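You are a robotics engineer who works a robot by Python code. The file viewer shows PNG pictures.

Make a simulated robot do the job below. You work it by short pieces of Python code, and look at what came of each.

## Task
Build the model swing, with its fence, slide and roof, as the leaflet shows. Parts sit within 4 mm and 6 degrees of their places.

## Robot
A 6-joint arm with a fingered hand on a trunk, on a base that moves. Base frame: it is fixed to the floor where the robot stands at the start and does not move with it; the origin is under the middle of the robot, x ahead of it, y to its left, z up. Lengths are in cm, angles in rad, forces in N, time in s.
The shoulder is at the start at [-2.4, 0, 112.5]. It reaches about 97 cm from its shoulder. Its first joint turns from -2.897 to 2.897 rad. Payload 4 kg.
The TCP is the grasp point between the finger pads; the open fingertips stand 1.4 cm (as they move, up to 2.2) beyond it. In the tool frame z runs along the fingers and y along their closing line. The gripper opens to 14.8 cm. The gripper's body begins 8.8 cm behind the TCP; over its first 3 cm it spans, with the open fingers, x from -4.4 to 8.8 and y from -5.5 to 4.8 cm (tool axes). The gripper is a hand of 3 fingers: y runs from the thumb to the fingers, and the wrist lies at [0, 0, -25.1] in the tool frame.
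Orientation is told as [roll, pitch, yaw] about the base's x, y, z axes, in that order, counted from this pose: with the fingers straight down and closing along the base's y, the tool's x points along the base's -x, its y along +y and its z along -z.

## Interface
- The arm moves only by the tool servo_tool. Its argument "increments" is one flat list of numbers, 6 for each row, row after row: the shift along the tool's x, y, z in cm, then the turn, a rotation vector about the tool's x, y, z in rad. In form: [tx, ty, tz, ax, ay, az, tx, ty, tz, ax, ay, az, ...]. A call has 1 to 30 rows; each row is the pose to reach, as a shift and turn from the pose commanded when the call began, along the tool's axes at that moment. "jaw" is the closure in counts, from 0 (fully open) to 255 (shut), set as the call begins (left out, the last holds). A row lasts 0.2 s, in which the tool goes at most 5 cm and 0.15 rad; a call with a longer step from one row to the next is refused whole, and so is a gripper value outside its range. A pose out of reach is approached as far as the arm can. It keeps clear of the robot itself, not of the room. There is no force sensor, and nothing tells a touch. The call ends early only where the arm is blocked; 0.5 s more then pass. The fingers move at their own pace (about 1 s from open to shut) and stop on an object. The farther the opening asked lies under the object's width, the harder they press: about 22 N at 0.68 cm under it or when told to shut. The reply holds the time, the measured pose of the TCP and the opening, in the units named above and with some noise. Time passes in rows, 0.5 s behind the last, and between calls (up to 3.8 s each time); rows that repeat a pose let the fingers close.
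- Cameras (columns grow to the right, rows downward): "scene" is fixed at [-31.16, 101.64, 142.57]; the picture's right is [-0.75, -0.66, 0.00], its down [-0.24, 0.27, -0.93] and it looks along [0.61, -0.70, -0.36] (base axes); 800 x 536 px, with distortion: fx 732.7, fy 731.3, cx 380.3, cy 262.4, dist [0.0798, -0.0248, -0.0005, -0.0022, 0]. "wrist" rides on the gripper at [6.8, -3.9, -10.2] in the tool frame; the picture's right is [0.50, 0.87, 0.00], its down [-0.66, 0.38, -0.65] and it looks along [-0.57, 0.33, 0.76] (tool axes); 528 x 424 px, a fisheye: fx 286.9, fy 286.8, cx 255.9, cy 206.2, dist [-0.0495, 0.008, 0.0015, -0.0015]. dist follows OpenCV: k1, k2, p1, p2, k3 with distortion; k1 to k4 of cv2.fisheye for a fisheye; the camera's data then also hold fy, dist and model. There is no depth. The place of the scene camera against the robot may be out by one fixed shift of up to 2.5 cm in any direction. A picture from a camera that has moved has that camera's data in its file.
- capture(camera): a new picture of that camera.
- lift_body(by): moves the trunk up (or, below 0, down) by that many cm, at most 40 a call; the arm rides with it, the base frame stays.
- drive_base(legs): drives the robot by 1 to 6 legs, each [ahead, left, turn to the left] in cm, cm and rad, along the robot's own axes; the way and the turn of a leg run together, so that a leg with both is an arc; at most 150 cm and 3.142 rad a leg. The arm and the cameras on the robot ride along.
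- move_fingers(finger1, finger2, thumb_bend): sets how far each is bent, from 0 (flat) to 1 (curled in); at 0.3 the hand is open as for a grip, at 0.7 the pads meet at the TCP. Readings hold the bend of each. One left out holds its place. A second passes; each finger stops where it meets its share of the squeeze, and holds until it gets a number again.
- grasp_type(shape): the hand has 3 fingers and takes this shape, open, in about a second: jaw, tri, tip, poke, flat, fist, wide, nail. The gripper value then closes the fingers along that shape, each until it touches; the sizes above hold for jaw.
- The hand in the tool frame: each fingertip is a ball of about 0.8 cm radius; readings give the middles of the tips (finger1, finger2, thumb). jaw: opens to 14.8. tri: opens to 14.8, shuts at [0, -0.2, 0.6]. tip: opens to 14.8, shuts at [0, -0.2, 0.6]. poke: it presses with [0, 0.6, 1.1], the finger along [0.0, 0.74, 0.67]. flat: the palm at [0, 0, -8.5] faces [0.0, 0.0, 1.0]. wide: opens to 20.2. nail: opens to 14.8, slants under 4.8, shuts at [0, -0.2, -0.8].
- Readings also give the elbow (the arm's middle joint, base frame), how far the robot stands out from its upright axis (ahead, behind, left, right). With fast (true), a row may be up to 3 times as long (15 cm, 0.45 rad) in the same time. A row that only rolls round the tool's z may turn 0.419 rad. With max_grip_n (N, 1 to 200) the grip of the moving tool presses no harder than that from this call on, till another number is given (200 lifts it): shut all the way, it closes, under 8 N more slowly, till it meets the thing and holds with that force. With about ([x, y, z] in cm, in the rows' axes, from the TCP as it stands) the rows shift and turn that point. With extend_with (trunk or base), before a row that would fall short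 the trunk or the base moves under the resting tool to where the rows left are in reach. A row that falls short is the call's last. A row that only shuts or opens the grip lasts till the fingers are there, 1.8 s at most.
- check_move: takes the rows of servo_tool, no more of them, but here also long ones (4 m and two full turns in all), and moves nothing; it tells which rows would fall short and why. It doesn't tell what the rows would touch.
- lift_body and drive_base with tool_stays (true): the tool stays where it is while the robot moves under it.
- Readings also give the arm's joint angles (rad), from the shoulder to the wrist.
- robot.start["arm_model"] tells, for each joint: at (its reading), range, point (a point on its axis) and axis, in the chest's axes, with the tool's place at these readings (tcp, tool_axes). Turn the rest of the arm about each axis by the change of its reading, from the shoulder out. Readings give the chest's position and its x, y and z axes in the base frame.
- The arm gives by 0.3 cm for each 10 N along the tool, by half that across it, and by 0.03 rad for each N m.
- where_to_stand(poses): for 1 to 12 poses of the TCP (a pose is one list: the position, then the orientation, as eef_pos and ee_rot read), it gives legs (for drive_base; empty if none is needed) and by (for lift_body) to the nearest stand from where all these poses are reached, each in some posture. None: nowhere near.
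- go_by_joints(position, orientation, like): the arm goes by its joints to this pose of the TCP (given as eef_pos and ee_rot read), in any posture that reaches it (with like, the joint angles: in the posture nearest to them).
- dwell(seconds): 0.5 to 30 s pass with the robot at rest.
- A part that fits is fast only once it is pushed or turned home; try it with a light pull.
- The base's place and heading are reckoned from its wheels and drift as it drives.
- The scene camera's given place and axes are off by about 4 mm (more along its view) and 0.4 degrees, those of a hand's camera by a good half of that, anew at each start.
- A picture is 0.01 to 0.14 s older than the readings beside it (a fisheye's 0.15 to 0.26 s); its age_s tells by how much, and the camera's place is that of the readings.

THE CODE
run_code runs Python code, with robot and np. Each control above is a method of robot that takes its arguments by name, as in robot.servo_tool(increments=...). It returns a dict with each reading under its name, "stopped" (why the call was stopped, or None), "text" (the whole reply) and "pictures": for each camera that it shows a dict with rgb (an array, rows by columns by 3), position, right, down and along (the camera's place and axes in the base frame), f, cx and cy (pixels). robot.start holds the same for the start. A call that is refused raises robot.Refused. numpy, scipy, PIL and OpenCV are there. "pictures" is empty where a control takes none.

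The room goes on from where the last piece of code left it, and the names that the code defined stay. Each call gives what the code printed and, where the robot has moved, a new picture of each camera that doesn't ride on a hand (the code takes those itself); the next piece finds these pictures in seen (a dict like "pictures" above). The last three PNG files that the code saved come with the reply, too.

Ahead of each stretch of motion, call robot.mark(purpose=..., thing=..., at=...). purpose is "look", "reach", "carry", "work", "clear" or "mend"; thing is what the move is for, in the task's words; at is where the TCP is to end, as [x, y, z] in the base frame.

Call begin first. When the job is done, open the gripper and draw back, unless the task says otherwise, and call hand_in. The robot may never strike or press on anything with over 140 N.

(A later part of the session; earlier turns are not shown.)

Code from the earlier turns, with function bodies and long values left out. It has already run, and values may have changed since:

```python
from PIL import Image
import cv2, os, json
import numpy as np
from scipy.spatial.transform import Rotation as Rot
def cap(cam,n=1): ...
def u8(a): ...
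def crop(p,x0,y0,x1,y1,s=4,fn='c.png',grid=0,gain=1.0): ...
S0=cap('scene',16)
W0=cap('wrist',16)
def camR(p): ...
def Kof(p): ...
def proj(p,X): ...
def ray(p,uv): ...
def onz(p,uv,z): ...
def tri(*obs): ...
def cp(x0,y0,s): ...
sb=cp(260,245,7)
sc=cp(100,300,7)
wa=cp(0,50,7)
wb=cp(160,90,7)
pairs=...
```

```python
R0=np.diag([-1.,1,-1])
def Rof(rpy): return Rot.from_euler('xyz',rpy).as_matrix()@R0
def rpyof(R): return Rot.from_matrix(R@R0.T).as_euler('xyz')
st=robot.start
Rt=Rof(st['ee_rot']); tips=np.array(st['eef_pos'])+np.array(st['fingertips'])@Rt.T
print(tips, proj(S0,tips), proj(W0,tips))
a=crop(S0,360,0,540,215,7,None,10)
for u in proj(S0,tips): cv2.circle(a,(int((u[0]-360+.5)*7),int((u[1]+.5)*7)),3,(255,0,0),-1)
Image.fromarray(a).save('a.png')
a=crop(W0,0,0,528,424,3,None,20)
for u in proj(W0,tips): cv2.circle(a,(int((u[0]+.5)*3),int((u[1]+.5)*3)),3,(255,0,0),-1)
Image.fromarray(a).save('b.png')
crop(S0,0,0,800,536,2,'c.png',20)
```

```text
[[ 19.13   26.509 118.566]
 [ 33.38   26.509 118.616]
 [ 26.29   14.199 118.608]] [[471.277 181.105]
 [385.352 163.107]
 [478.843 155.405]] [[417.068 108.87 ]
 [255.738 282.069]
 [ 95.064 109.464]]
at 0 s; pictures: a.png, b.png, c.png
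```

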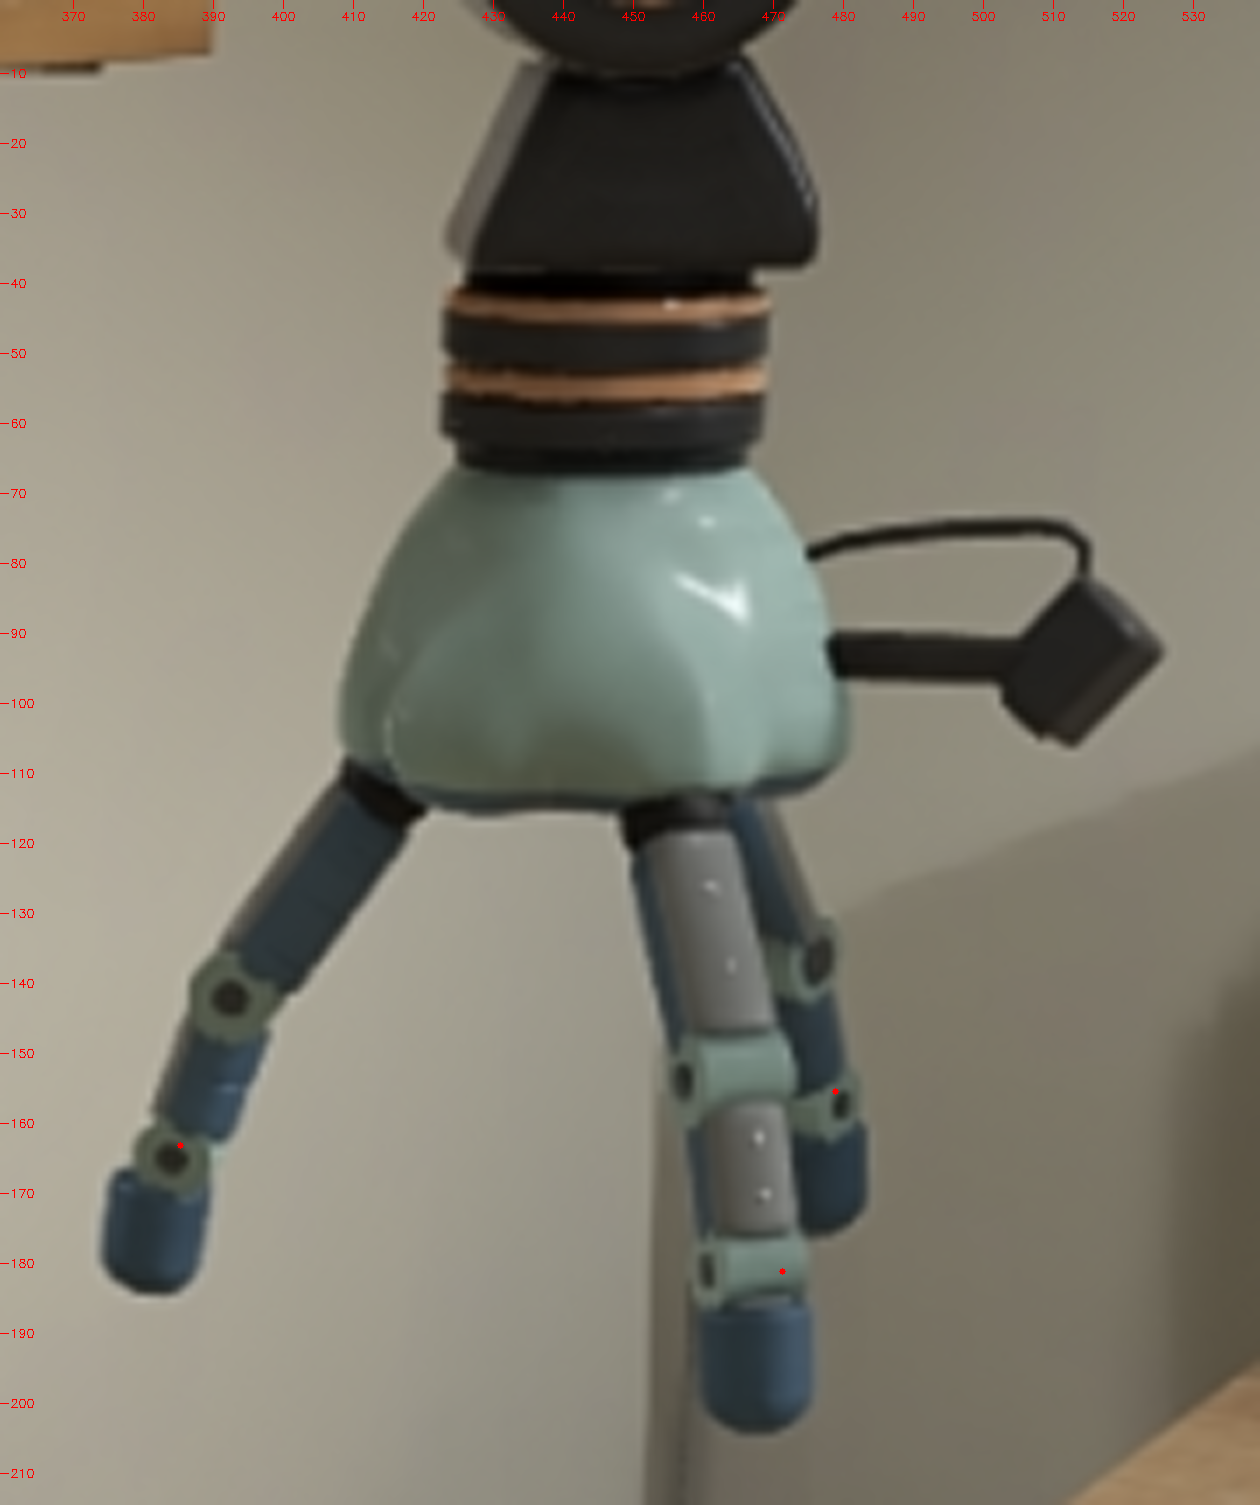

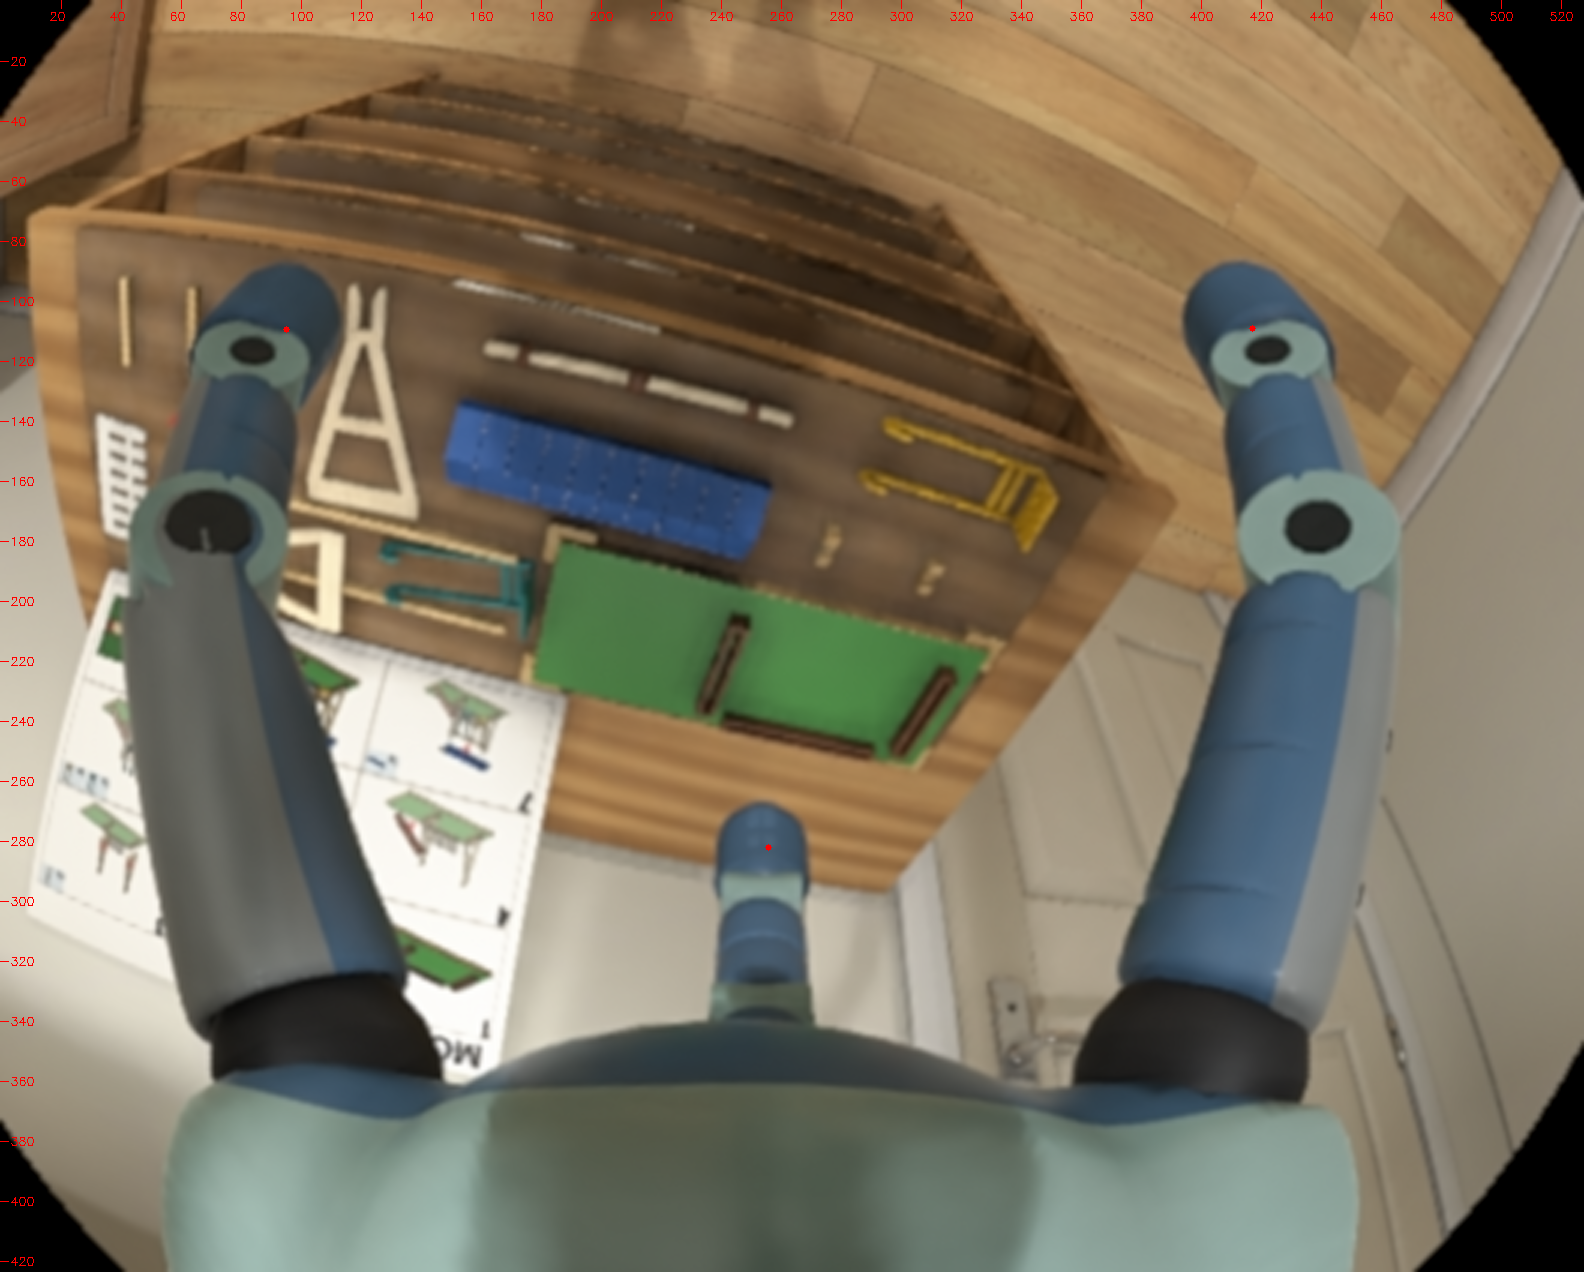

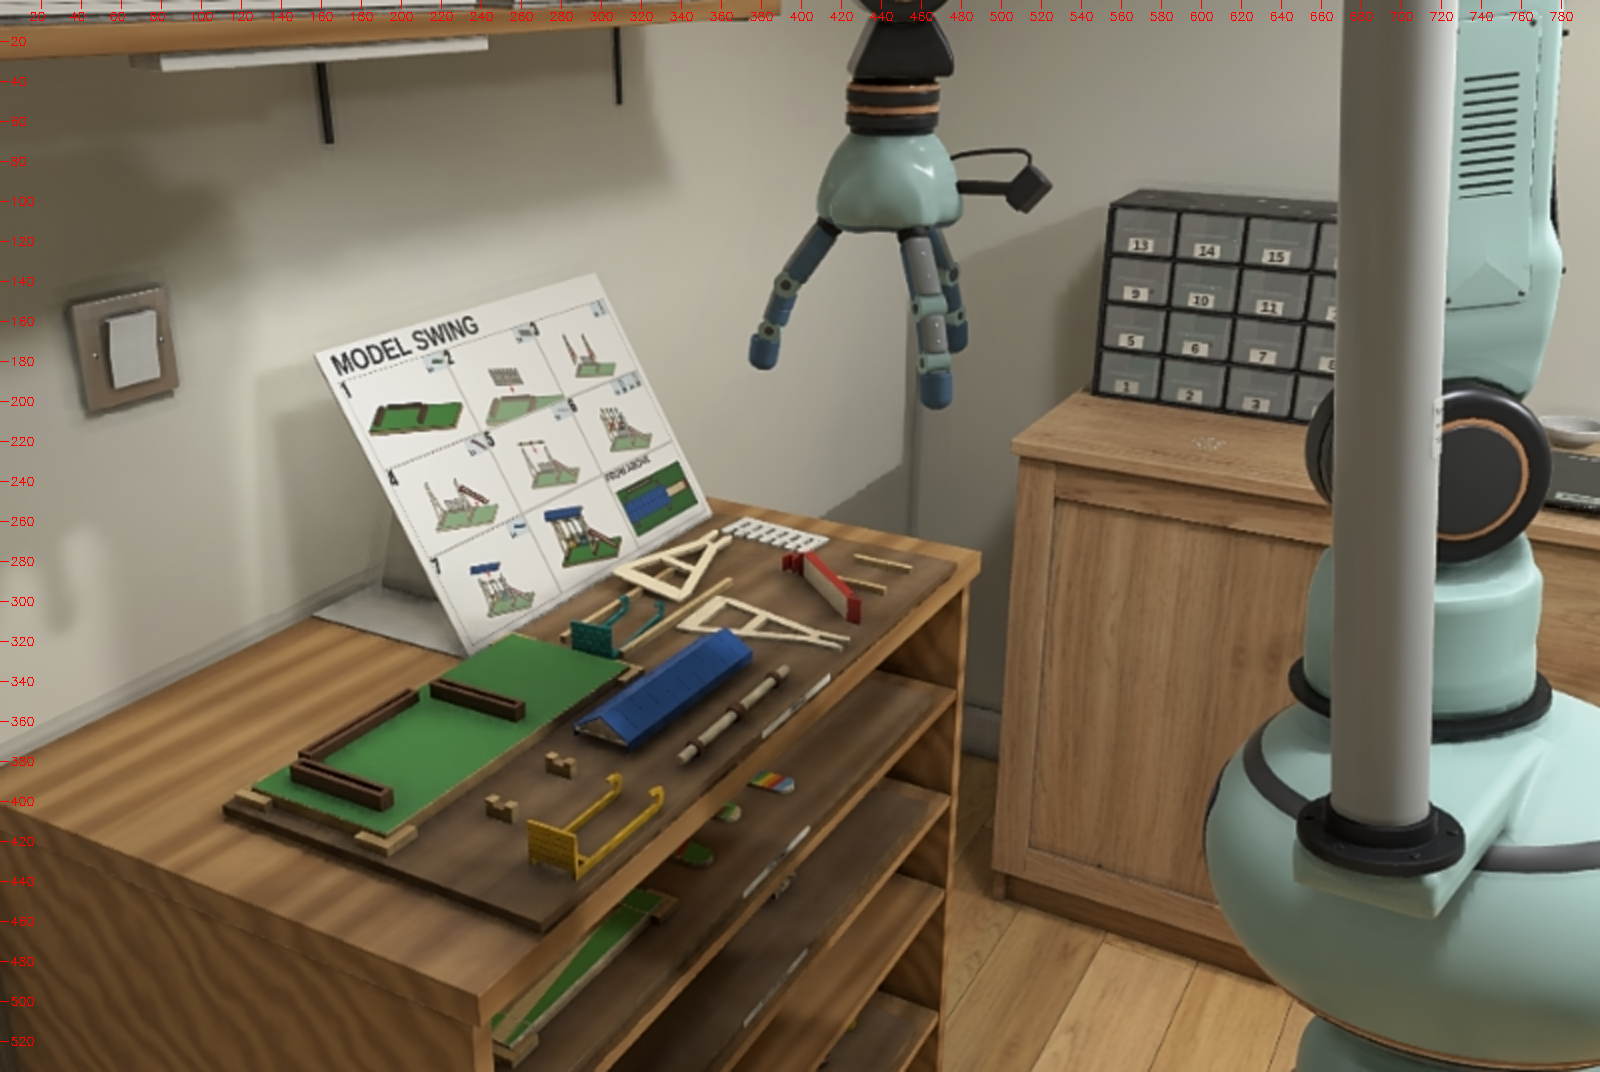

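```python
from scipy.optimize import least_squares
def adj(p,d):
    q=dict(p); q['position']=p['position']+d[:3]; M=camR(p)@Rot.from_rotvec(d[3:6]).as_matrix().T
    q['right'],q['down'],q['along']=M; return q
tipobs=np.array([[467.3,196.0],[381.3,177.0],[476.0,168.8]])
names=list(pairs)
X0=np.array([tri((S0,pairs[k][0]),(W0,pairs[k][1]))[0] for k in names])
def res(x):
    s=adj(S0,x[:6]); w=adj(W0,x[6:12]); X=x[12:].reshape(-1,3)
    r=[(proj(s,tips)-tipobs).ravel()/.7,x[:3]/1.5,x[3:6]/.005,x[6:9]/.15,x[9:12]/.004]
    r.append((proj(s,X)-np.array([pairs[k][0] for k in names])).ravel()/.6)
    r.append((proj(w,X)-np.array([pairs[k][1] for k in names])).ravel()/.6)
    g=X[:4,2]; r.append((g-g.mean())/.05); r.append([(X[4,2]-X[5,2])/.05,(X[6,2]-X[7,2])/.05,(X[8,2]-X[9,2])/.05,(X[10,2]-X[11,2])/.05])
    return np.concatenate(r)
o=least_squares(res,np.r_[np.zeros(12),X0.ravel()],loss='soft_l1')
print(o.x[:12],o.cost); X=o.x[12:].reshape(-1,3)
for k,x in zip(names,X): print(k,x)
dS=o.x[:6]; S0c=adj(S0,dS); W0c=adj(W0,o.x[6:12])
for d in [X[3]-X[0],X[2]-X[1],X[5]-X[4]]: print(np.degrees(np.arctan2(d[1],d[0]))+90,np.linalg.norm(d))
```

```text
[ 0.191 -1.266  1.5   -0.002  0.     0.002  0.021  0.014 -0.004  0.001  0.    -0.001] 5.327612756501538
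g near-left [46.129 51.498 87.029]
g far-left [58.645 54.114 87.056]
g far-right [64.552 25.021 87.056]
g near-right [52.05  22.488 87.041]
mat near-left [31.734 49.945 85.682]
mat near right [ 45.659 -17.89   85.686]
A1 bl [55.52  13.391 86.47 ]
A1 br [57.478  5.586 86.464]
fence c [ 59.065 -13.749  86.149]
fence c2 [ 70.245 -12.722  86.151]
beam e1 [38.037 30.698 86.981]
beam e2 [41.975 13.578 86.969]
table [ 46.921 -24.37   84.683]
A2 b1 [59.405  8.75  86.401]
A2 b2 [66.873 10.556 87.914]
rail [ 47.068 -11.894  86.875]
rail2 [ 53.525 -10.861  86.669]
11.537016643575413 29.607791714838722
11.477406746322856 29.68678982385068
11.600951613176093 69.24885278862932
at 0 s; pictures: none, as the robot has not moved
```

```python
TH=np.radians(11.5)
RT=np.array([[np.sin(TH),np.cos(TH),0],[-np.cos(TH),np.sin(TH),0],[0,0,1]])  # columns U,V,Z
OT=np.array([46.13,51.5,85.7])
def T2B(X): return np.asarray(X,float)@RT.T+OT
def B2T(X): return (np.asarray(X,float)-OT)@RT
def ortho(p,u0,u1,v0,v1,z,s=20,fn=None,grid=5,gain=1.0,lines=False):
    us=np.arange(u0,u1,1/s); vs=np.arange(v1,v0,-1/s)
    U,V=np.meshgrid(us,vs); P=T2B(np.stack([U,V,np.full_like(U,z)],-1))
    m=proj(p,P).astype(np.float32)
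    a=np.ascontiguousarray(u8(gain*cv2.remap(np.float32(p['rgb']),m[...,0],m[...,1],cv2.INTER_CUBIC)))
    if grid:
        for u in np.arange(np.ceil(u0/grid)*grid,u1,grid):
            X=int(round((u-u0)*s)); cv2.line(a,(X,0),(X,8),(255,0,0),1); cv2.putText(a,'%g'%u,(X-8,20),0,.4,(255,0,0),1)
            for v in np.arange(np.ceil(v0/grid)*grid,v1,grid):
                Y=int(round((v1-v)*s)); cv2.circle(a,(X,Y),1,(255,0,0),-1)
        for v in np.arange(np.ceil(v0/grid)*grid,v1,grid):
            Y=int(round((v1-v)*s)); cv2.putText(a,'%g'%v,(2,Y+4),0,.4,(255,0,0),1)
    if fn: Image.fromarray(a).save(fn)
    return a
a=ortho(S0c,-10,80,-20,30,0.5,18); b=ortho(W0c,-10,80,-20,30,0.5,18)
Image.fromarray(np.vstack([a,b])).save('a.png')
def onplane(p,uv,ax,val):
    r=ray(p,uv)@RT; o=B2T(p['position']); t=(val-o[ax])/r[...,ax]; return o+r*t[...,None]
print('table back-left', onplane(W0c,wb(945,1453),2,-1))
print('leaflet bl,br',onplane(S0c,[234.5,328],2,-.8),onplane(S0c,[355.5,256.5],2,-.8))
bl=onplane(S0c,[234.5,328],2,-.8); br=onplane(S0c,[355.5,256.5],2,-.8)
print('leaflet top',onplane(S0c,[157,176],0,bl[0]),onplane(S0c,[297,136],0,br[0]))
for vw in (32,34,36):
    print('brackets',onplane(S0c,[164,71],1,vw),onplane(S0c,[309,51],1,vw),'switch',onplane(S0c,[62,175],1,vw))
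for zz in (50,52,54,55,56):
    print(zz,'shelf edge',onplane(S0c,[0,28],2,zz),onplane(S0c,[390,7],2,zz))
print('shoulder',B2T([-2.4,0,112.5]),'scene',B2T(S0c['position']))
```

```text
table back-left [-7.919 34.814 -1.   ]
leaflet bl,br [27.523 16.094 -0.8  ] [69.481 16.256 -0.8  ]
leaflet top [27.523 31.091 25.353] [69.481 31.199 25.198]
brackets [32.787 32.    42.696] [76.467 32.    42.792] switch [ 9.592 32.    29.325]
brackets [34.751 34.    42.375] [79.324 34.    42.473] switch [11.081 34.    28.731]
brackets [36.715 36.    42.055] [82.181 36.    42.155] switch [12.571 36.    28.137]
50 shelf edge [12.862 44.726 50.   ] [131.49   41.955  50.   ]
52 shelf edge [-5.328 18.314 52.   ] [84.954 16.205 52.   ]
54 shelf edge [-23.518  -8.097  54.   ] [38.418 -9.544 54.   ]
55 shelf edge [-32.613 -21.303  55.   ] [ 15.15  -22.419  55.   ]
56 shelf edge [-41.708 -34.509  56.   ] [ -8.118 -35.294  56.   ]
shoulder [ 40.791 -57.823  26.8  ] scene [-63.264 -65.808  58.37 ]
at 0 s; pictures: a.png
```

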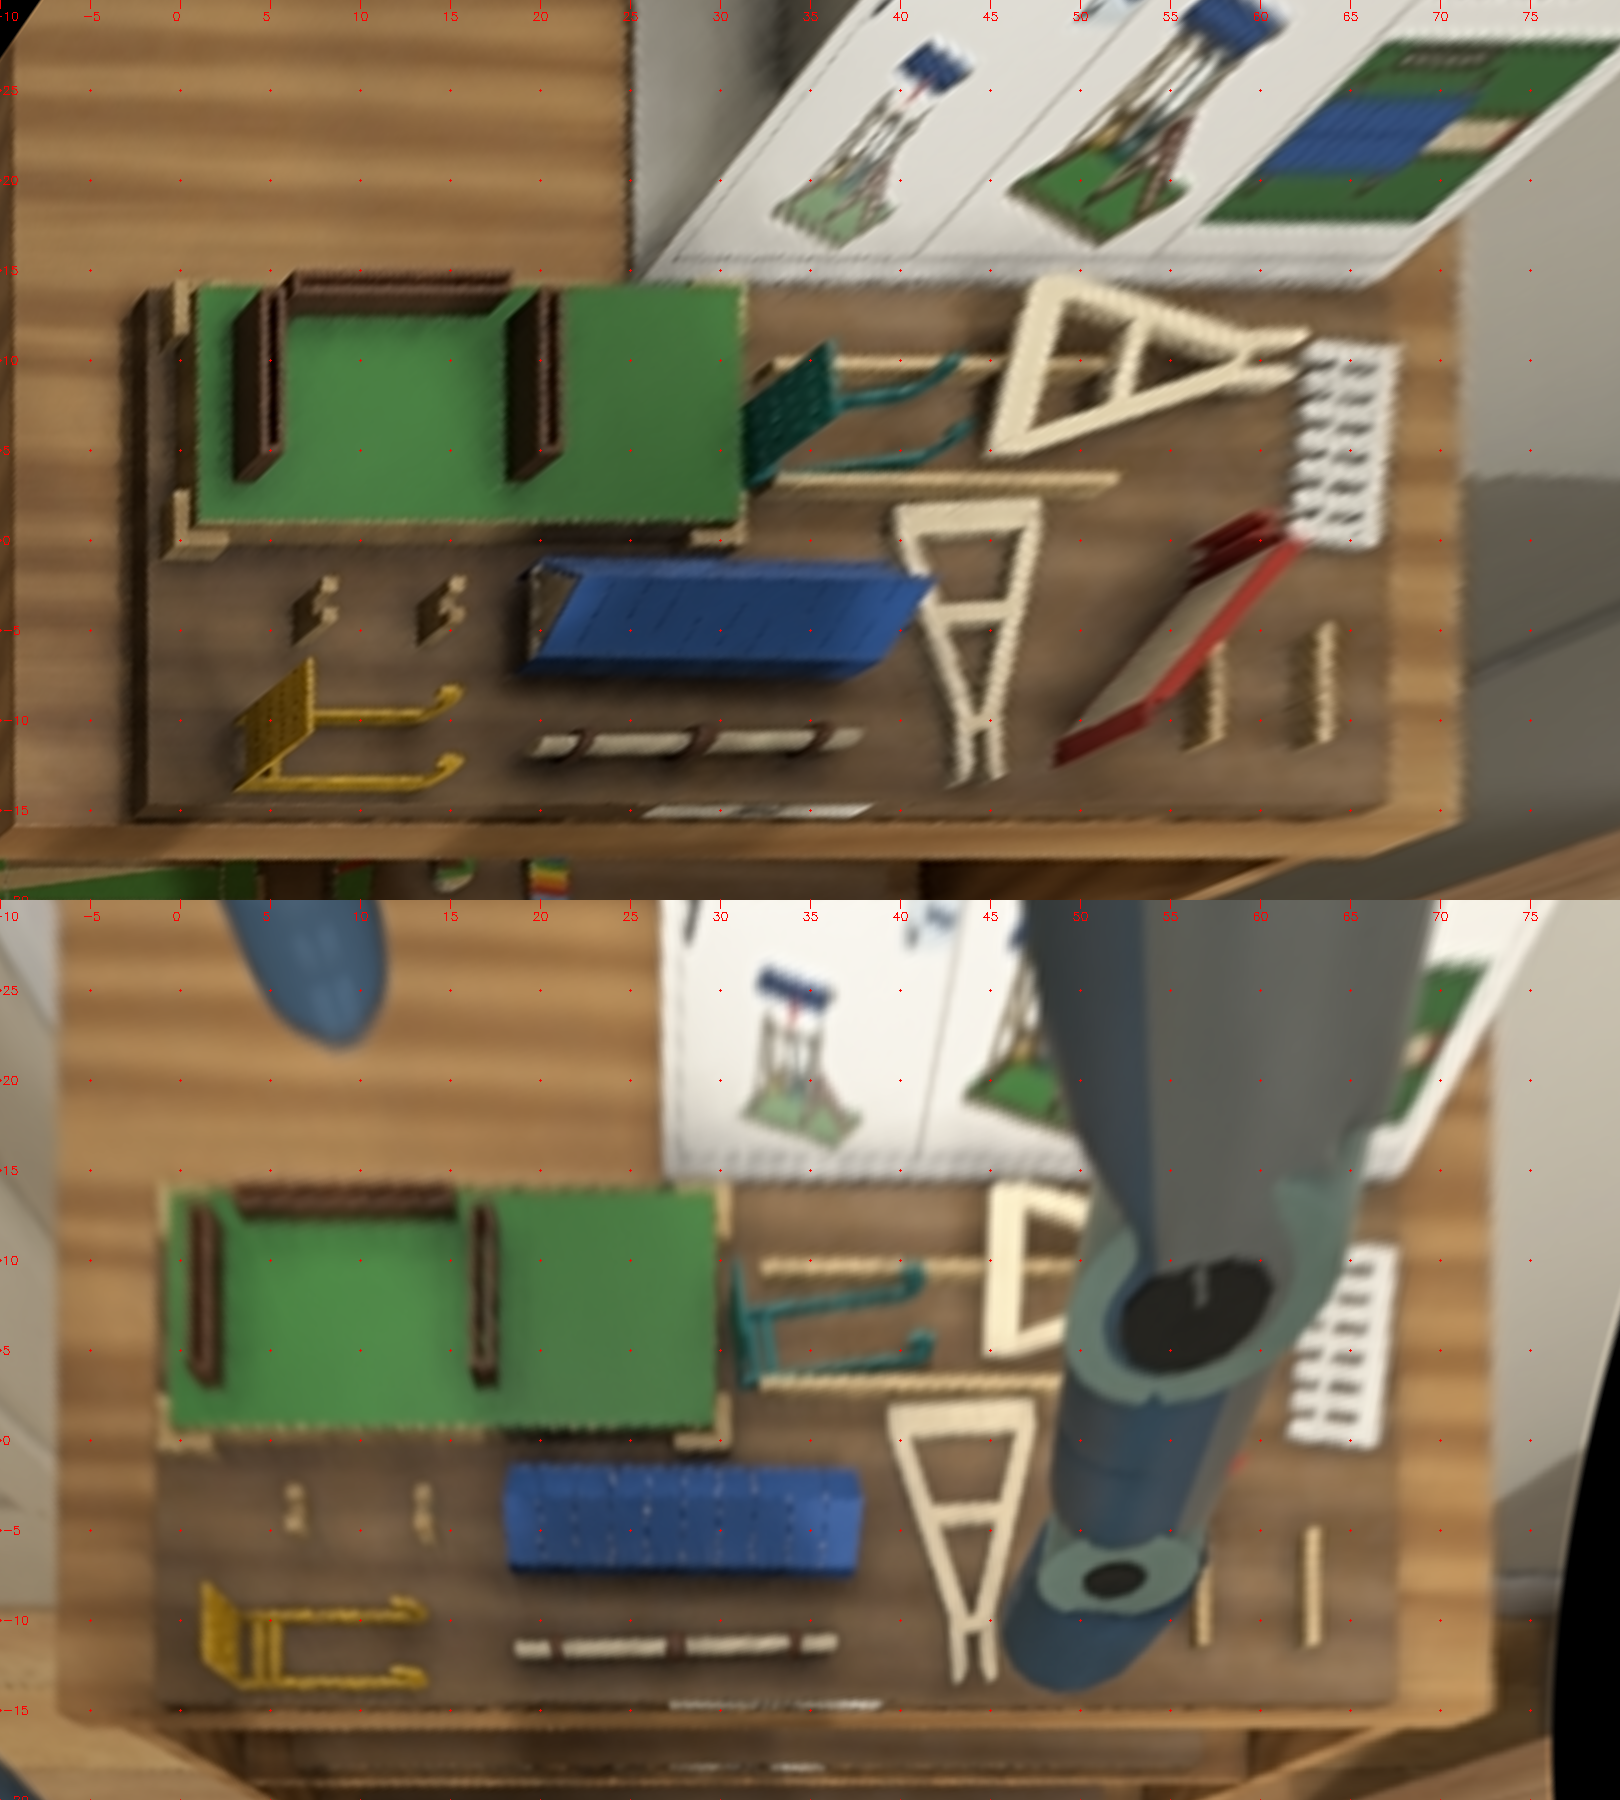

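```python
AM=robot.start['arm_model']
q0=np.array(AM['at']); AP=np.array(AM['point']); AX=np.array(AM['axis']); RNG=np.array(AM['range'])
AX[[0,1,3,4,5,6]]/=np.linalg.norm(AX[[0,1,3,4,5,6]],axis=1)[:,None]
def orth(M):
    U,_,Vt=np.linalg.svd(M); return U@Vt
TA=orth(np.array(AM['tool_axes']).T)
ST={k:v for k,v in robot.start.items() if k!='pictures'}
def chest(st=None):
    st=st or ST; return orth(np.array(st['chest axes']).T),np.array(st['chest position'])
def fk(q,ch=None,full=False):
    Rc,pc=ch or chest(); R=Rc.copy(); t=pc.copy(); pts=[]; axs=[]
    for i in range(7):
        pts.append(R@AP[i]+t); axs.append(R@AX[i])
        if i==2: continue
        Ri=Rot.from_rotvec(AX[i]*(q[i]-q0[i])).as_matrix()
        t=t+R@(AP[i]-Ri@AP[i]); R=R@Ri
    p=R@np.array(AM['tcp'])+t
    return (p,R@TA,np.array(pts),np.array(axs)) if full else (p,R@TA)
def ik(p,R,q,ch=None,it=60):
    q=np.array(q,float)
    for k in range(it):
        pp,RR,pts,axs=fk(q,ch,True)
        e=np.r_[p-pp,25*Rot.from_matrix(R@RR.T).as_rotvec()]
        if np.linalg.norm(e)<.005: break
        J=np.r_[np.cross(axs,pp-pts).T,25*axs.T]
        dq=J.T@np.linalg.solve(J@J.T+.3*np.eye(6),e); m=np.abs(dq).max()
        if m>.3: dq*=.3/m
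        q=np.clip(q+dq,RNG[:,0],RNG[:,1])
    return q,np.linalg.norm(e)
print(fk(q0))
def nrm(v): v=np.asarray(v,float); return v/np.linalg.norm(v)
def frame(z,y):
    z=nrm(z); y=np.asarray(y,float); y=nrm(y-z*(y@z)); return np.c_[np.cross(y,z),y,z]
def ikT(p,R,q=None,ch=None): return ik(T2B(p),RT@R,ST['joint angles'] if q is None else q,ch,200)
print('now T',B2T(ST['eef_pos']),RT.T@Rof(ST['ee_rot']))
tests={'fence top':([64,5,1],frame([0,0,-1],[-1,0,0])),
'fence top2':([64,5,1],frame([0,0,-1],[1,0,0])),
'edge':([65,-17,0],frame([0.5,1,0],[0,0,1])),
'edge2':([65,-17,0],frame([0.5,1,0],[0,0,-1])),
'fence slot vert':([9.4,11.7,6],frame([0,0,-1],[0,1,0])),
'fence slot 45':([13,11.7,6],frame([-1,0,-1],[0,1,0])),
'fence slot hor':([9.4,11.7,7],frame([0,1,-.2],[0,0,-1])),
'A left':([2,6.4,14],frame([-1,0,0],[0,1,0])),
'A leftb':([2,6.4,14],frame([-1,0,0],[0,-1,0])),
'A right':([17,6.4,14],frame([-1,0,0],[0,1,0])),
'A2 pick':([57,9,1],frame([0,0,-1],[0,1,0])),
'beam':([9.4,6.4,15],frame([0,0,-1],[0,1,0])),
'roof':([9.4,6.4,19],frame([0,0,-1],[0,1,0])),
'yellow':([9,-11,1],frame([0,0,-1],[0,1,0])),
'hang':([6,6.4,10],frame([0,1,0],[1,0,0])),
}
for k,(p,R) in tests.items():
    q,e=ikT(np.array(p,float),R); print(k,q,round(e,2))
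r=robot.where_to_stand(poses=[list(T2B(tests[k][0]))+list(rpyof(RT@tests[k][1])) for k in ['fence top','fence slot vert','A left','A2 pick','beam','roof','yellow','hang']])
print(r)
```

```text
(array([ 26.318,  22.41 , 119.137]), array([[-1., -0.,  0.],
       [-0.,  1., -0.],
       [-0., -0., -1.]]))
now T [ 24.56  -25.243  33.51 ] [[-0.199 -0.98   0.001]
 [-0.98   0.199 -0.   ]
 [ 0.    -0.001 -1.   ]]
fence top [ 0.154  0.975  0.     0.991  0.023  1.044 -1.936] 0.0
fence top2 [0.154 0.974 0.    0.993 0.023 1.043 1.206] 0.0
edge [ 0.361  1.224  0.     2.351 -0.112 -2.007 -0.013] 4.35
edge2 [ 0.362  1.222  0.     2.404 -2.862  2.007  0.02 ] 14.13
fence slot vert [-0.634  1.239  0.     0.349 -0.075  1.437  0.438] 4.01
fence slot 45 [-0.346  1.157  0.     0.693  0.807  1.179 -0.188] 0.0
fence slot hor [-0.79   1.004  0.     1.549 -2.433  1.029 -0.397] 0.0
A left [-0.405  1.164  0.     0.996  1.664  1.385 -0.724] 0.0
A leftb [-0.405  1.164  0.     0.994  1.663  1.385 -3.002] 21.57
A right [-0.178  1.113  0.     1.093  1.537  1.572 -0.765] 0.0
A2 pick [ 0.037  1.041  0.     0.849  0.005  1.119 -0.24 ] 0.0
beam [-0.676  1.242  0.     0.083 -0.083  1.708  0.459] 0.3
roof [-0.68   1.068  0.     0.335 -0.082  1.632  0.47 ] 1.35
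yellow [-0.801  0.747  0.     1.558 -0.14   0.748  0.699] 0.0
hang [-0.908  0.941  0.     2.03   2.862  1.57  -1.708] 34.59
solution.py:74: UserWarning: Gimbal lock detected. Setting third angle to zero since it is not possible to uniquely determine all angles.
{'stopped': None, 'text': 'legs: [[7.5, 15.0, 0.0]]\nby: 0.0', 'legs': [[7.5, 15.0, 0.0]], 'by': 0.0, 'pictures': {}}
at 0 s; pictures: scene
```

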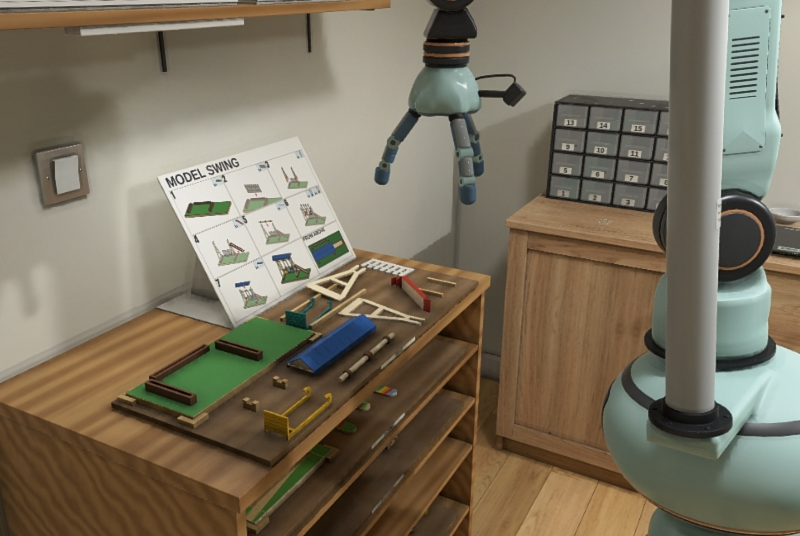

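```python
from scipy.spatial.transform import Slerp, RotationSpline
from scipy.interpolate import PchipInterpolator, CubicSpline
import warnings; warnings.filterwarnings('ignore')
CMD=[np.array(ST['eef_pos'],float),Rof(ST['ee_rot'])]   # commanded pose, base frame
def upd(r):
    global ST
    ST={**ST,**{k:v for k,v in r.items() if k!='pictures'}}
    if r.get('stopped'): print('STOPPED',r['stopped'])
    return r
def meas(): return B2T(ST['eef_pos']),RT.T@Rof(ST['ee_rot'])
def cmdT(): return B2T(CMD[0]),RT.T@CMD[1]
def sync(): CMD[0]=np.array(ST['eef_pos'],float); CMD[1]=Rof(ST['ee_rot'])
def rang(A,B): return np.linalg.norm(Rot.from_matrix(A.T@B).as_rotvec())
def path(wps,v=3.5,w=.12,start=None,ease=True,vend=None):
    wps=[start or cmdT()]+[(np.array(p,float),R) for p,R in wps]
    d=[max(np.linalg.norm(b[0]-a[0])/v,rang(a[1],b[1])/w,1e-3) for a,b in zip(wps,wps[1:])]
    s=np.r_[0,np.cumsum(d)]
    P=PchipInterpolator(s,np.array([a[0] for a in wps])); Q=Slerp(s,Rot.from_matrix(np.array([a[1] for a in wps])))
    L=s[-1]; n=max(1,int(np.ceil(L+(1.5 if ease and L>2 else 0))))
    while True:
        wt=np.ones(n)
        if ease and n>=4: wt[0]=.5; wt[-1]=.35; wt[-2]=.7
        t=np.clip(np.cumsum(wt)/wt.sum()*L,0,L)
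        out=[(P(x),Q(x).as_matrix()) for x in t]; al=[wps[0]]+out
        if all(np.linalg.norm(b[0]-a[0])<min(4.8,v*1.35) and rang(a[1],b[1])<.146 for a,b in zip(al,al[1:])): return out
        n+=1
def rows(ps):
    p0,R0_=cmdT(); return [float(x) for p,R in ps for x in np.r_[R0_.T@(p-p0),Rot.from_matrix(R0_.T@R).as_rotvec()]]
def simq(ps,q=None,ch=None,verbose=True):
    q=np.array(ST['joint angles'] if q is None else q); Q=[q]; E=[]
    for p,R in ps:
        q,e=ik(T2B(p),RT@R,q,ch); Q.append(q); E.append(e)
    Q=np.array(Q)
    if verbose: print('n',len(ps),'maxerr %.2f'%max(E),'maxstep',np.abs(np.diff(Q,axis=0)).max(0),'end',Q[-1],'min|j6| %.2f'%np.abs(Q[:,5]).min())
    return Q,E
def show():
    p,R=meas(); pc,Rc=cmdT()
    print('t',ST['t'],'T',p,'err',p-pc,Rot.from_matrix(R@Rc.T).as_rotvec(),'w',ST['width'],'q',ST['joint angles'],'\n tips',ST['fingertips'],'bend',ST['bend'],'base',ST['robot x, y, heading'],'chest',ST['chest position'])
def run(ps,quiet=False,**kw):
    i=0
    while i<len(ps):
        ch=ps[i:i+30]; r=upd(robot.servo_tool(increments=rows(ch),**kw)); kw={k:v for k,v in kw.items() if k not in('jaw',)}
        CMD[0]=T2B(ch[-1][0]); CMD[1]=RT@ch[-1][1]; i+=30
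        if r.get('stopped'): print(r['text']); show(); sync(); return r
    if not quiet: show()
    return r
def mark(purpose,thing,p): robot.mark(purpose=purpose,thing=thing,at=[round(float(x),1) for x in T2B(p)])
def rot(ax,deg): return Rot.from_rotvec(nrm(ax)*np.radians(deg)).as_matrix()
PICS={}
def wcap(name,n=6):
    p=cap('wrist',n); p['st']=dict(ST); PICS[name]=p; return p
W0['st']=dict(ST); PICS['w0']=W0
Rs=cmdT()[1]
p1=np.array([22,-4,14.]); R1=rot([0,0,1],10)@Rs
ps=path([(p1,R1)]); simq(ps)
mark('look','parts and leaflet',p1)
r=run(ps); print(r['text'])
p=wcap('w1'); crop(p,0,0,528,424,3,'a.png',20)
```

```text
n 10 maxerr 0.00 maxstep [0.032 0.085 0.    0.073 0.002 0.057 0.048] end [-0.557  0.539  0.     1.479 -0.084  1.013 -1.148] min|j6| 1.01
t 2.5 T [21.773 -4.032 13.9  ] err [-0.227 -0.032 -0.1  ] [-0.002  0.004 -0.006] w 14.77 q [-0.555, 0.541, 0.0, 1.48, -0.079, 1.009, -1.147] 
 tips [[7.16, 4.11, 0.64], [-7.09, 4.11, 0.59], [0.0, -8.2, 0.61]] bend [0.3, 0.3, 0.3] base [0.26, -0.08, -0.002] chest [-5.36, -0.05, 112.86]
t: 2.5
eef_pos: [46.52, 29.36, 99.6]
ee_rot: [0.003, 0.002, 0.169]
width: 14.77
shape: jaw
bend: [0.3, 0.3, 0.3]
fingertips: [[7.16, 4.11, 0.64], [-7.09, 4.11, 0.59], [0.0, -8.2, 0.61]]
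joint angles: [-0.555, 0.541, 0.0, 1.48, -0.079, 1.009, -1.147]
elbow: [20.46, 12.04, 140.01]
joints allow a turn about the tool's z of: [4.014, -1.745]
trunk travel left (down, up): [-27.5, 4.2]
robot x, y, heading: [0.26, -0.08, -0.002]
stands out: [54.1, 27.8, 35.6, 26.0]
chest position: [-5.36, -0.05, 112.86]
chest axes: [[0.9912, 0.0, -0.1322], [0.0, 1.0, 0.0], [0.1322, 0.0, 0.9912]]
at 2 s; pictures: scene, a.png
```

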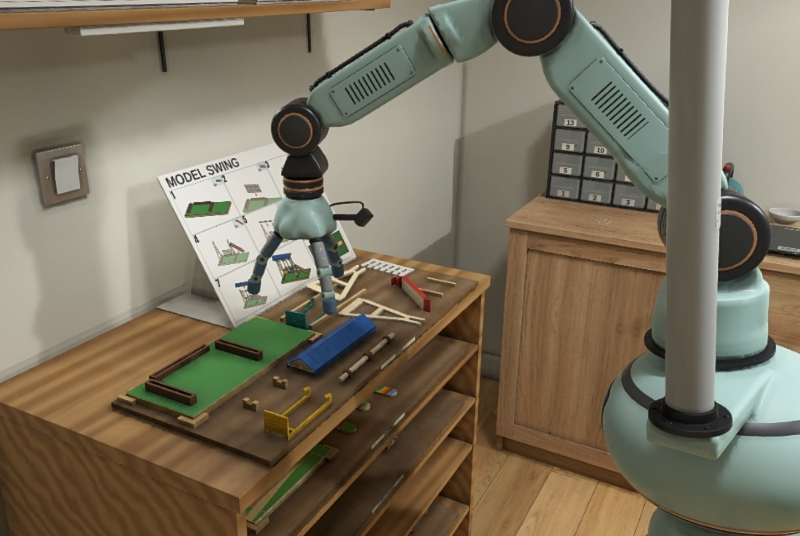

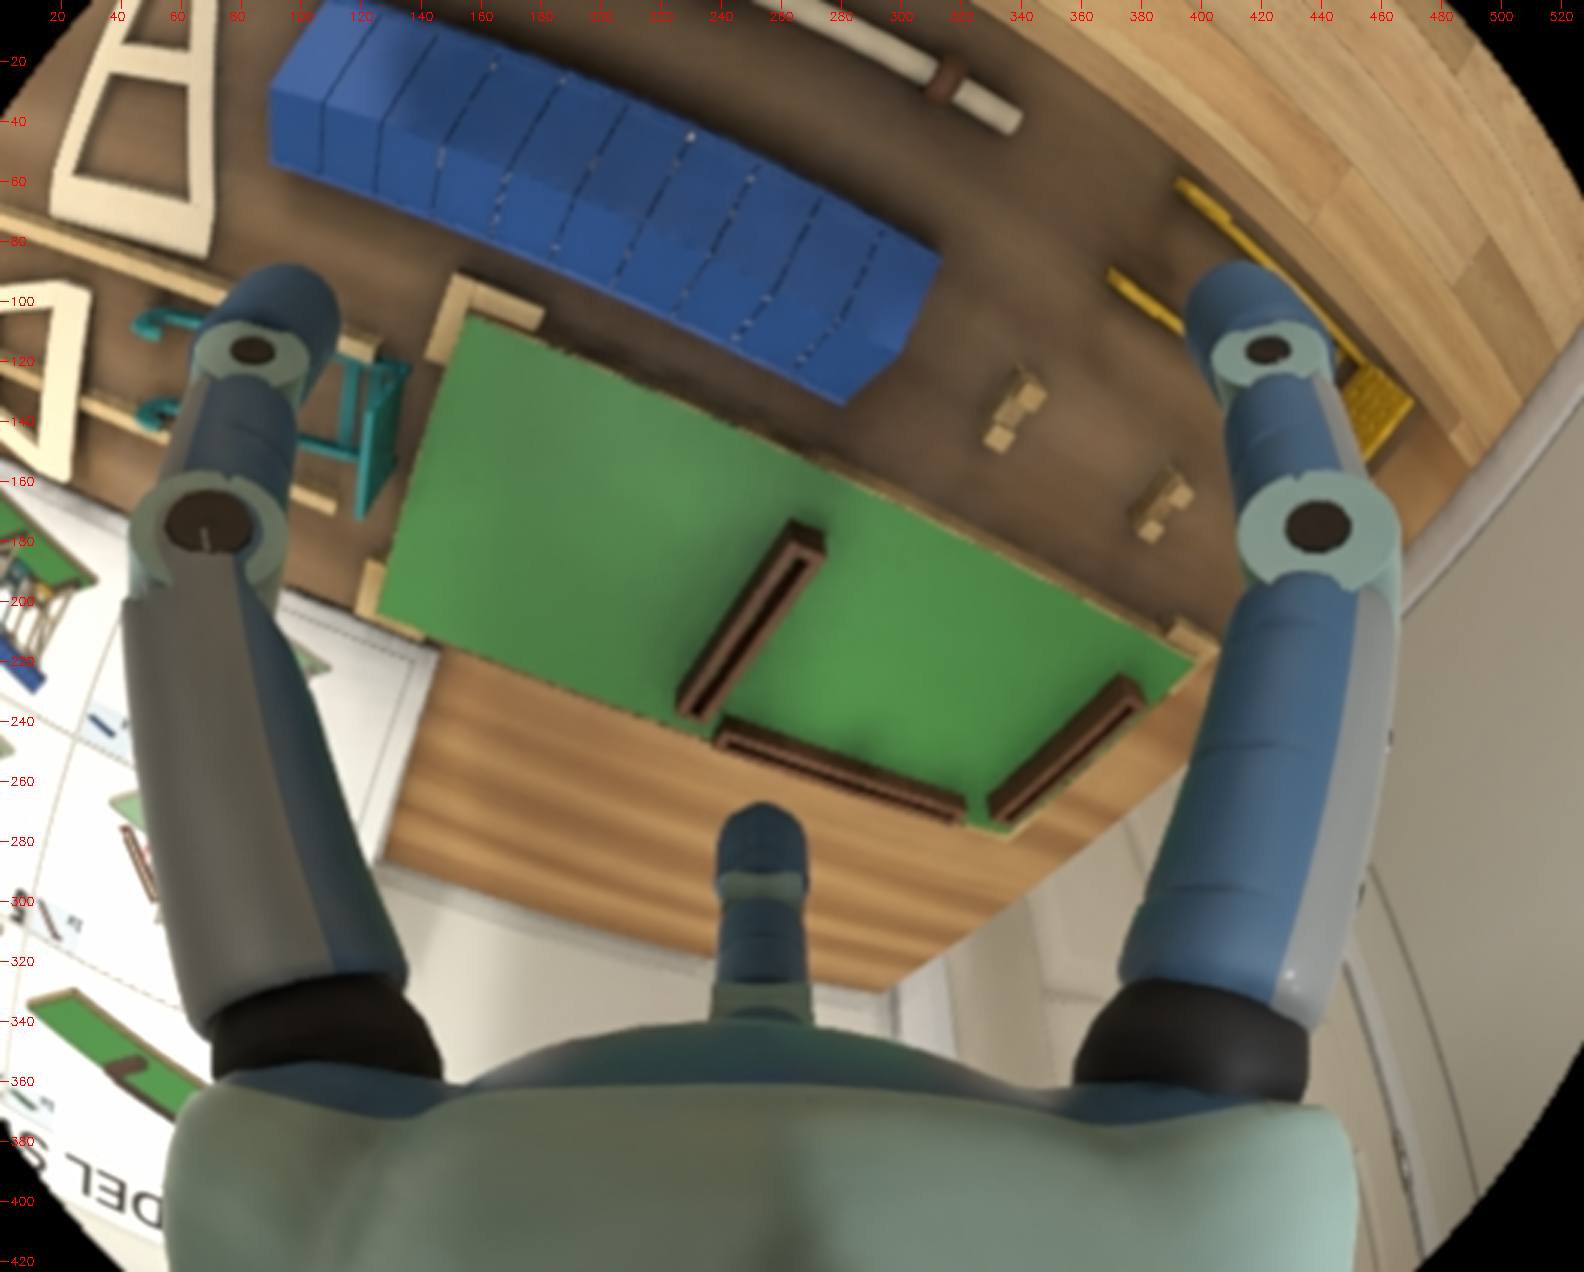

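```python
S1=cap('scene',6); S1['st']=dict(ST); PICS['s1']=S1
def Rdown(az):
    # hand straight down, camera looking toward azimuth az (deg, in T frame, 90 = +V)
    R=frame([0,0,-1],[0,1,0]); d=R@np.array([-.866,.5,0]); a=np.degrees(np.arctan2(d[1],d[0]))
    return rot([0,0,1],az-a)@R
p2=np.array([52,10.5,10.]); R2=rot([1,0,0],12)@Rdown(90)
ps=path([([37,2,13],rot([1,0,0],6)@Rdown(103)),(p2,R2)]); simq(ps)
mark('look','leaflet',p2)
r=run(ps)
p=wcap('w2',10); crop(p,0,0,528,424,3,'a.png',20)
ps_=[robot.capture(camera='wrist') for i in range(4)]
for q in ps_: print(q['pictures']['wrist']['position'],q['pictures']['wrist']['along'],list(q.keys()))
Rm=Rof(ST['ee_rot']); print(Rm.T@(p['position']-ST['eef_pos']),camR(p)@Rm)
```

```text
n 12 maxerr 0.00 maxstep [0.057 0.049 0.    0.073 0.019 0.03  0.02 ] end [-0.026  0.767  0.     1.151  0.042  0.886 -1.245] min|j6| 0.87
t 5.3 T [51.938 10.608 10.12 ] err [-0.062  0.108  0.12 ] [ 0.002 -0.     0.005] w 14.77 q [-0.024, 0.768, 0.0, 1.15, 0.044, 0.887, -1.251] 
 tips [[7.16, 4.11, 0.64], [-7.09, 4.11, 0.59], [0.0, -8.2, 0.61]] bend [0.3, 0.3, 0.3] base [0.26, -0.08, -0.002] chest [-5.35, -0.04, 112.86]
[ 57.28   0.67 104.07] [ 0.781  0.16  -0.604] ['stopped', 'text', 'taken', 'pictures']
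[ 57.28   0.67 104.07] [ 0.781  0.16  -0.604] ['stopped', 'text', 'taken', 'pictures']
[ 57.28   0.67 104.07] [ 0.781  0.16  -0.604] ['stopped', 'text', 'taken', 'pictures']
[ 57.28   0.67 104.07] [ 0.781  0.16  -0.604] ['stopped', 'text', 'taken', 'pictures']
[  6.786  -3.974 -10.128] [[ 0.498  0.867  0.002]
 [-0.657  0.378 -0.652]
 [-0.566  0.324  0.758]]
at 5 s; pictures: scene, a.png
```

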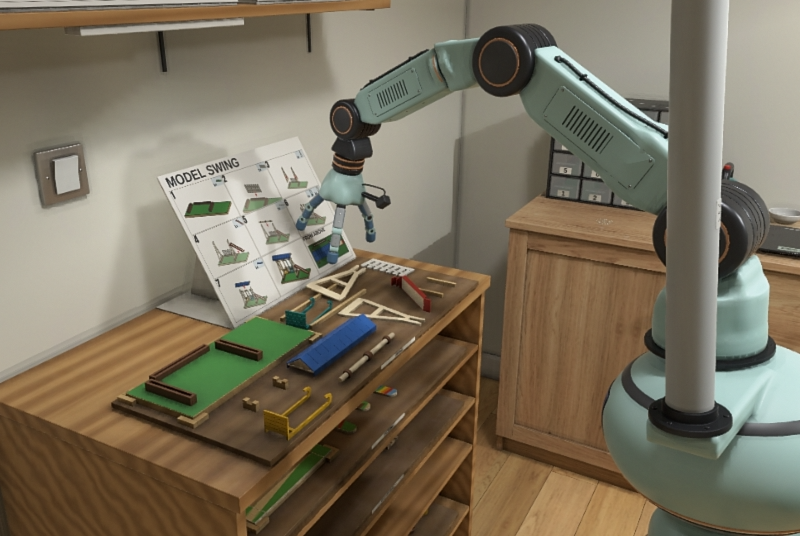

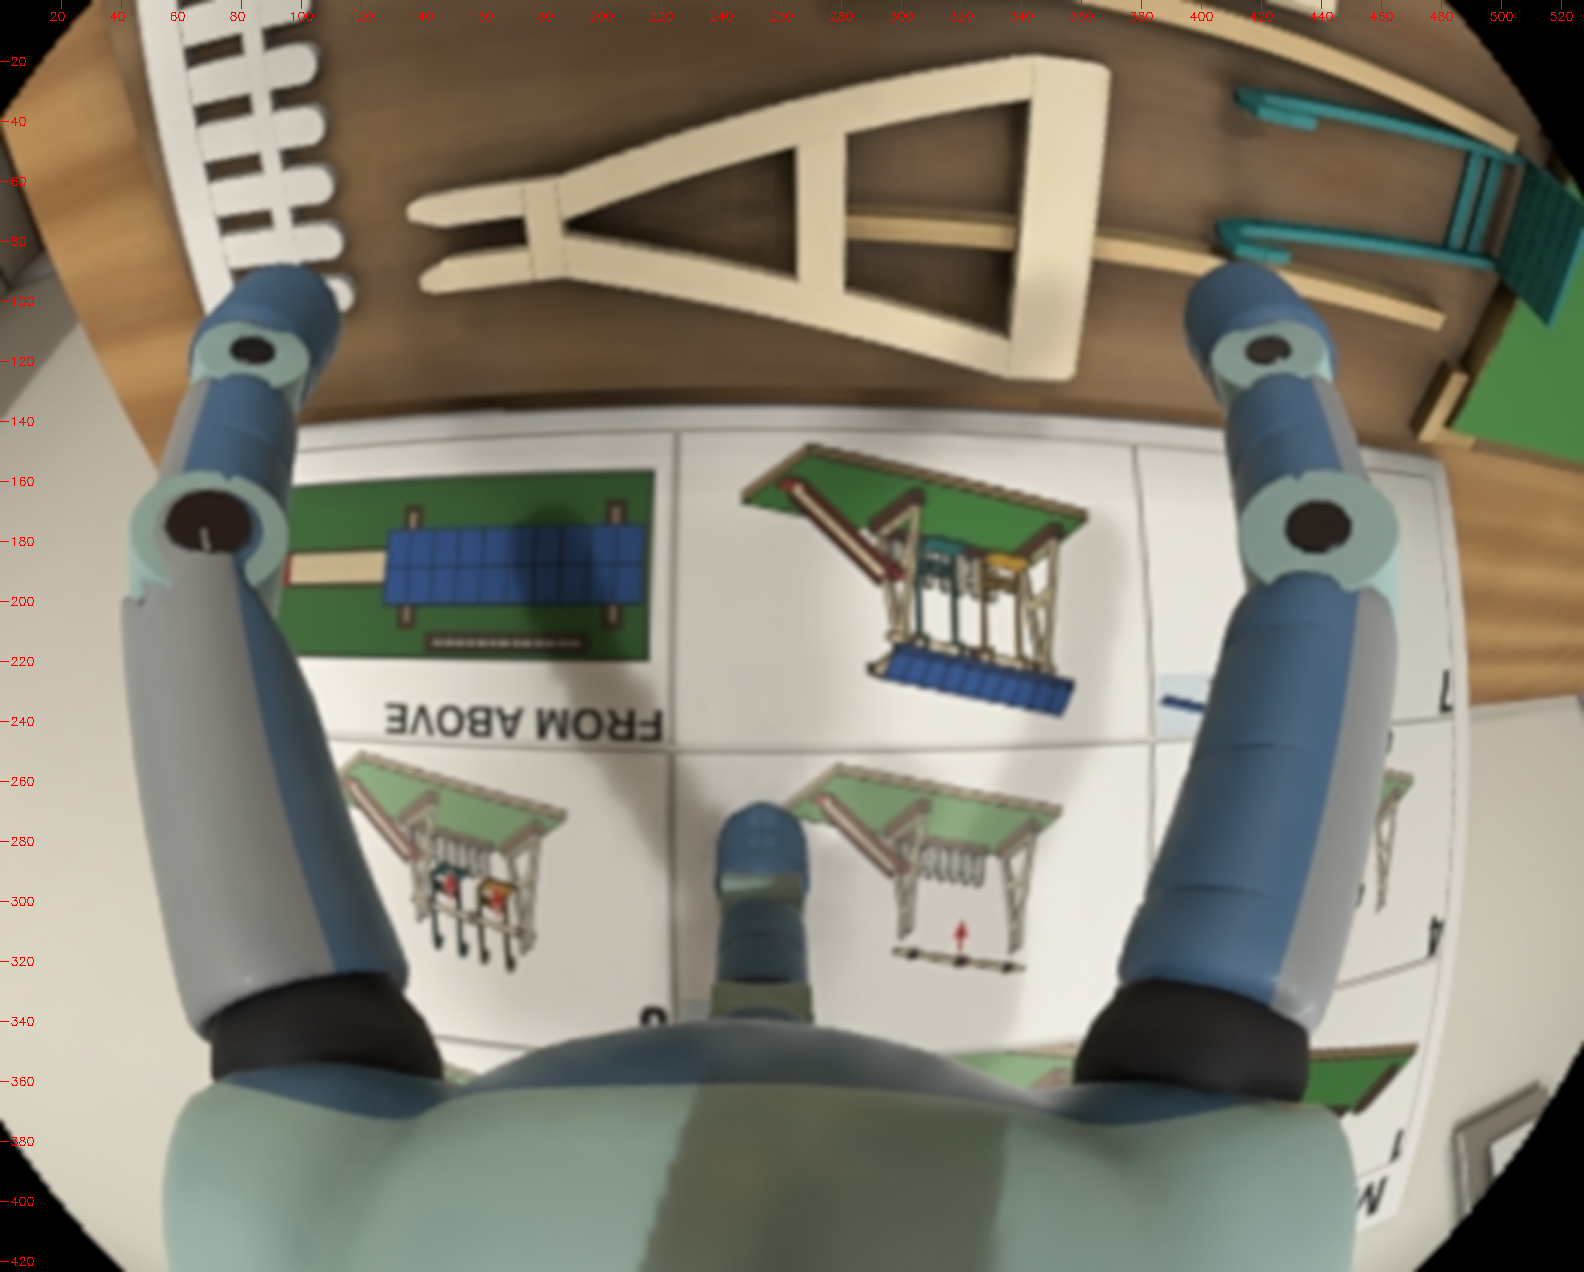

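```python
def planeview(p,O,ex,ey,x0,x1,y0,y1,s=40,fn=None,gain=1.0,sharp=0):
    xs=np.arange(x0,x1,1/s); ys=np.arange(y1,y0,-1/s); X,Y=np.meshgrid(xs,ys)
    P=T2B(np.array(O)+X[...,None]*np.array(ex)+Y[...,None]*np.array(ey)); m=proj(p,P).astype(np.float32)
    im=np.float32(p['rgb'])
    if sharp: im=im+sharp*(im-cv2.GaussianBlur(im,(0,0),1.2))
    a=np.ascontiguousarray(u8(gain*cv2.remap(im,m[...,0],m[...,1],cv2.INTER_CUBIC)))
    if fn: Image.fromarray(a).save(fn)
    return a
p=wcap('w2',30)
LO=[27.5,16.1,-.8]; LX=[1,0,0]; LY=[0,.5,.866]
planeview(p,LO,LX,LY,14,28,0.5,10,110,'a.png',sharp=1.2)
planeview(p,LO,LX,LY,14,41,9,19,65,'b.png',sharp=1.2)
planeview(p,LO,LX,LY,27,41,0.5,10,90,'c.png',sharp=1.2);
```

```text
at 5 s; pictures: a.png, b.png, c.png
```

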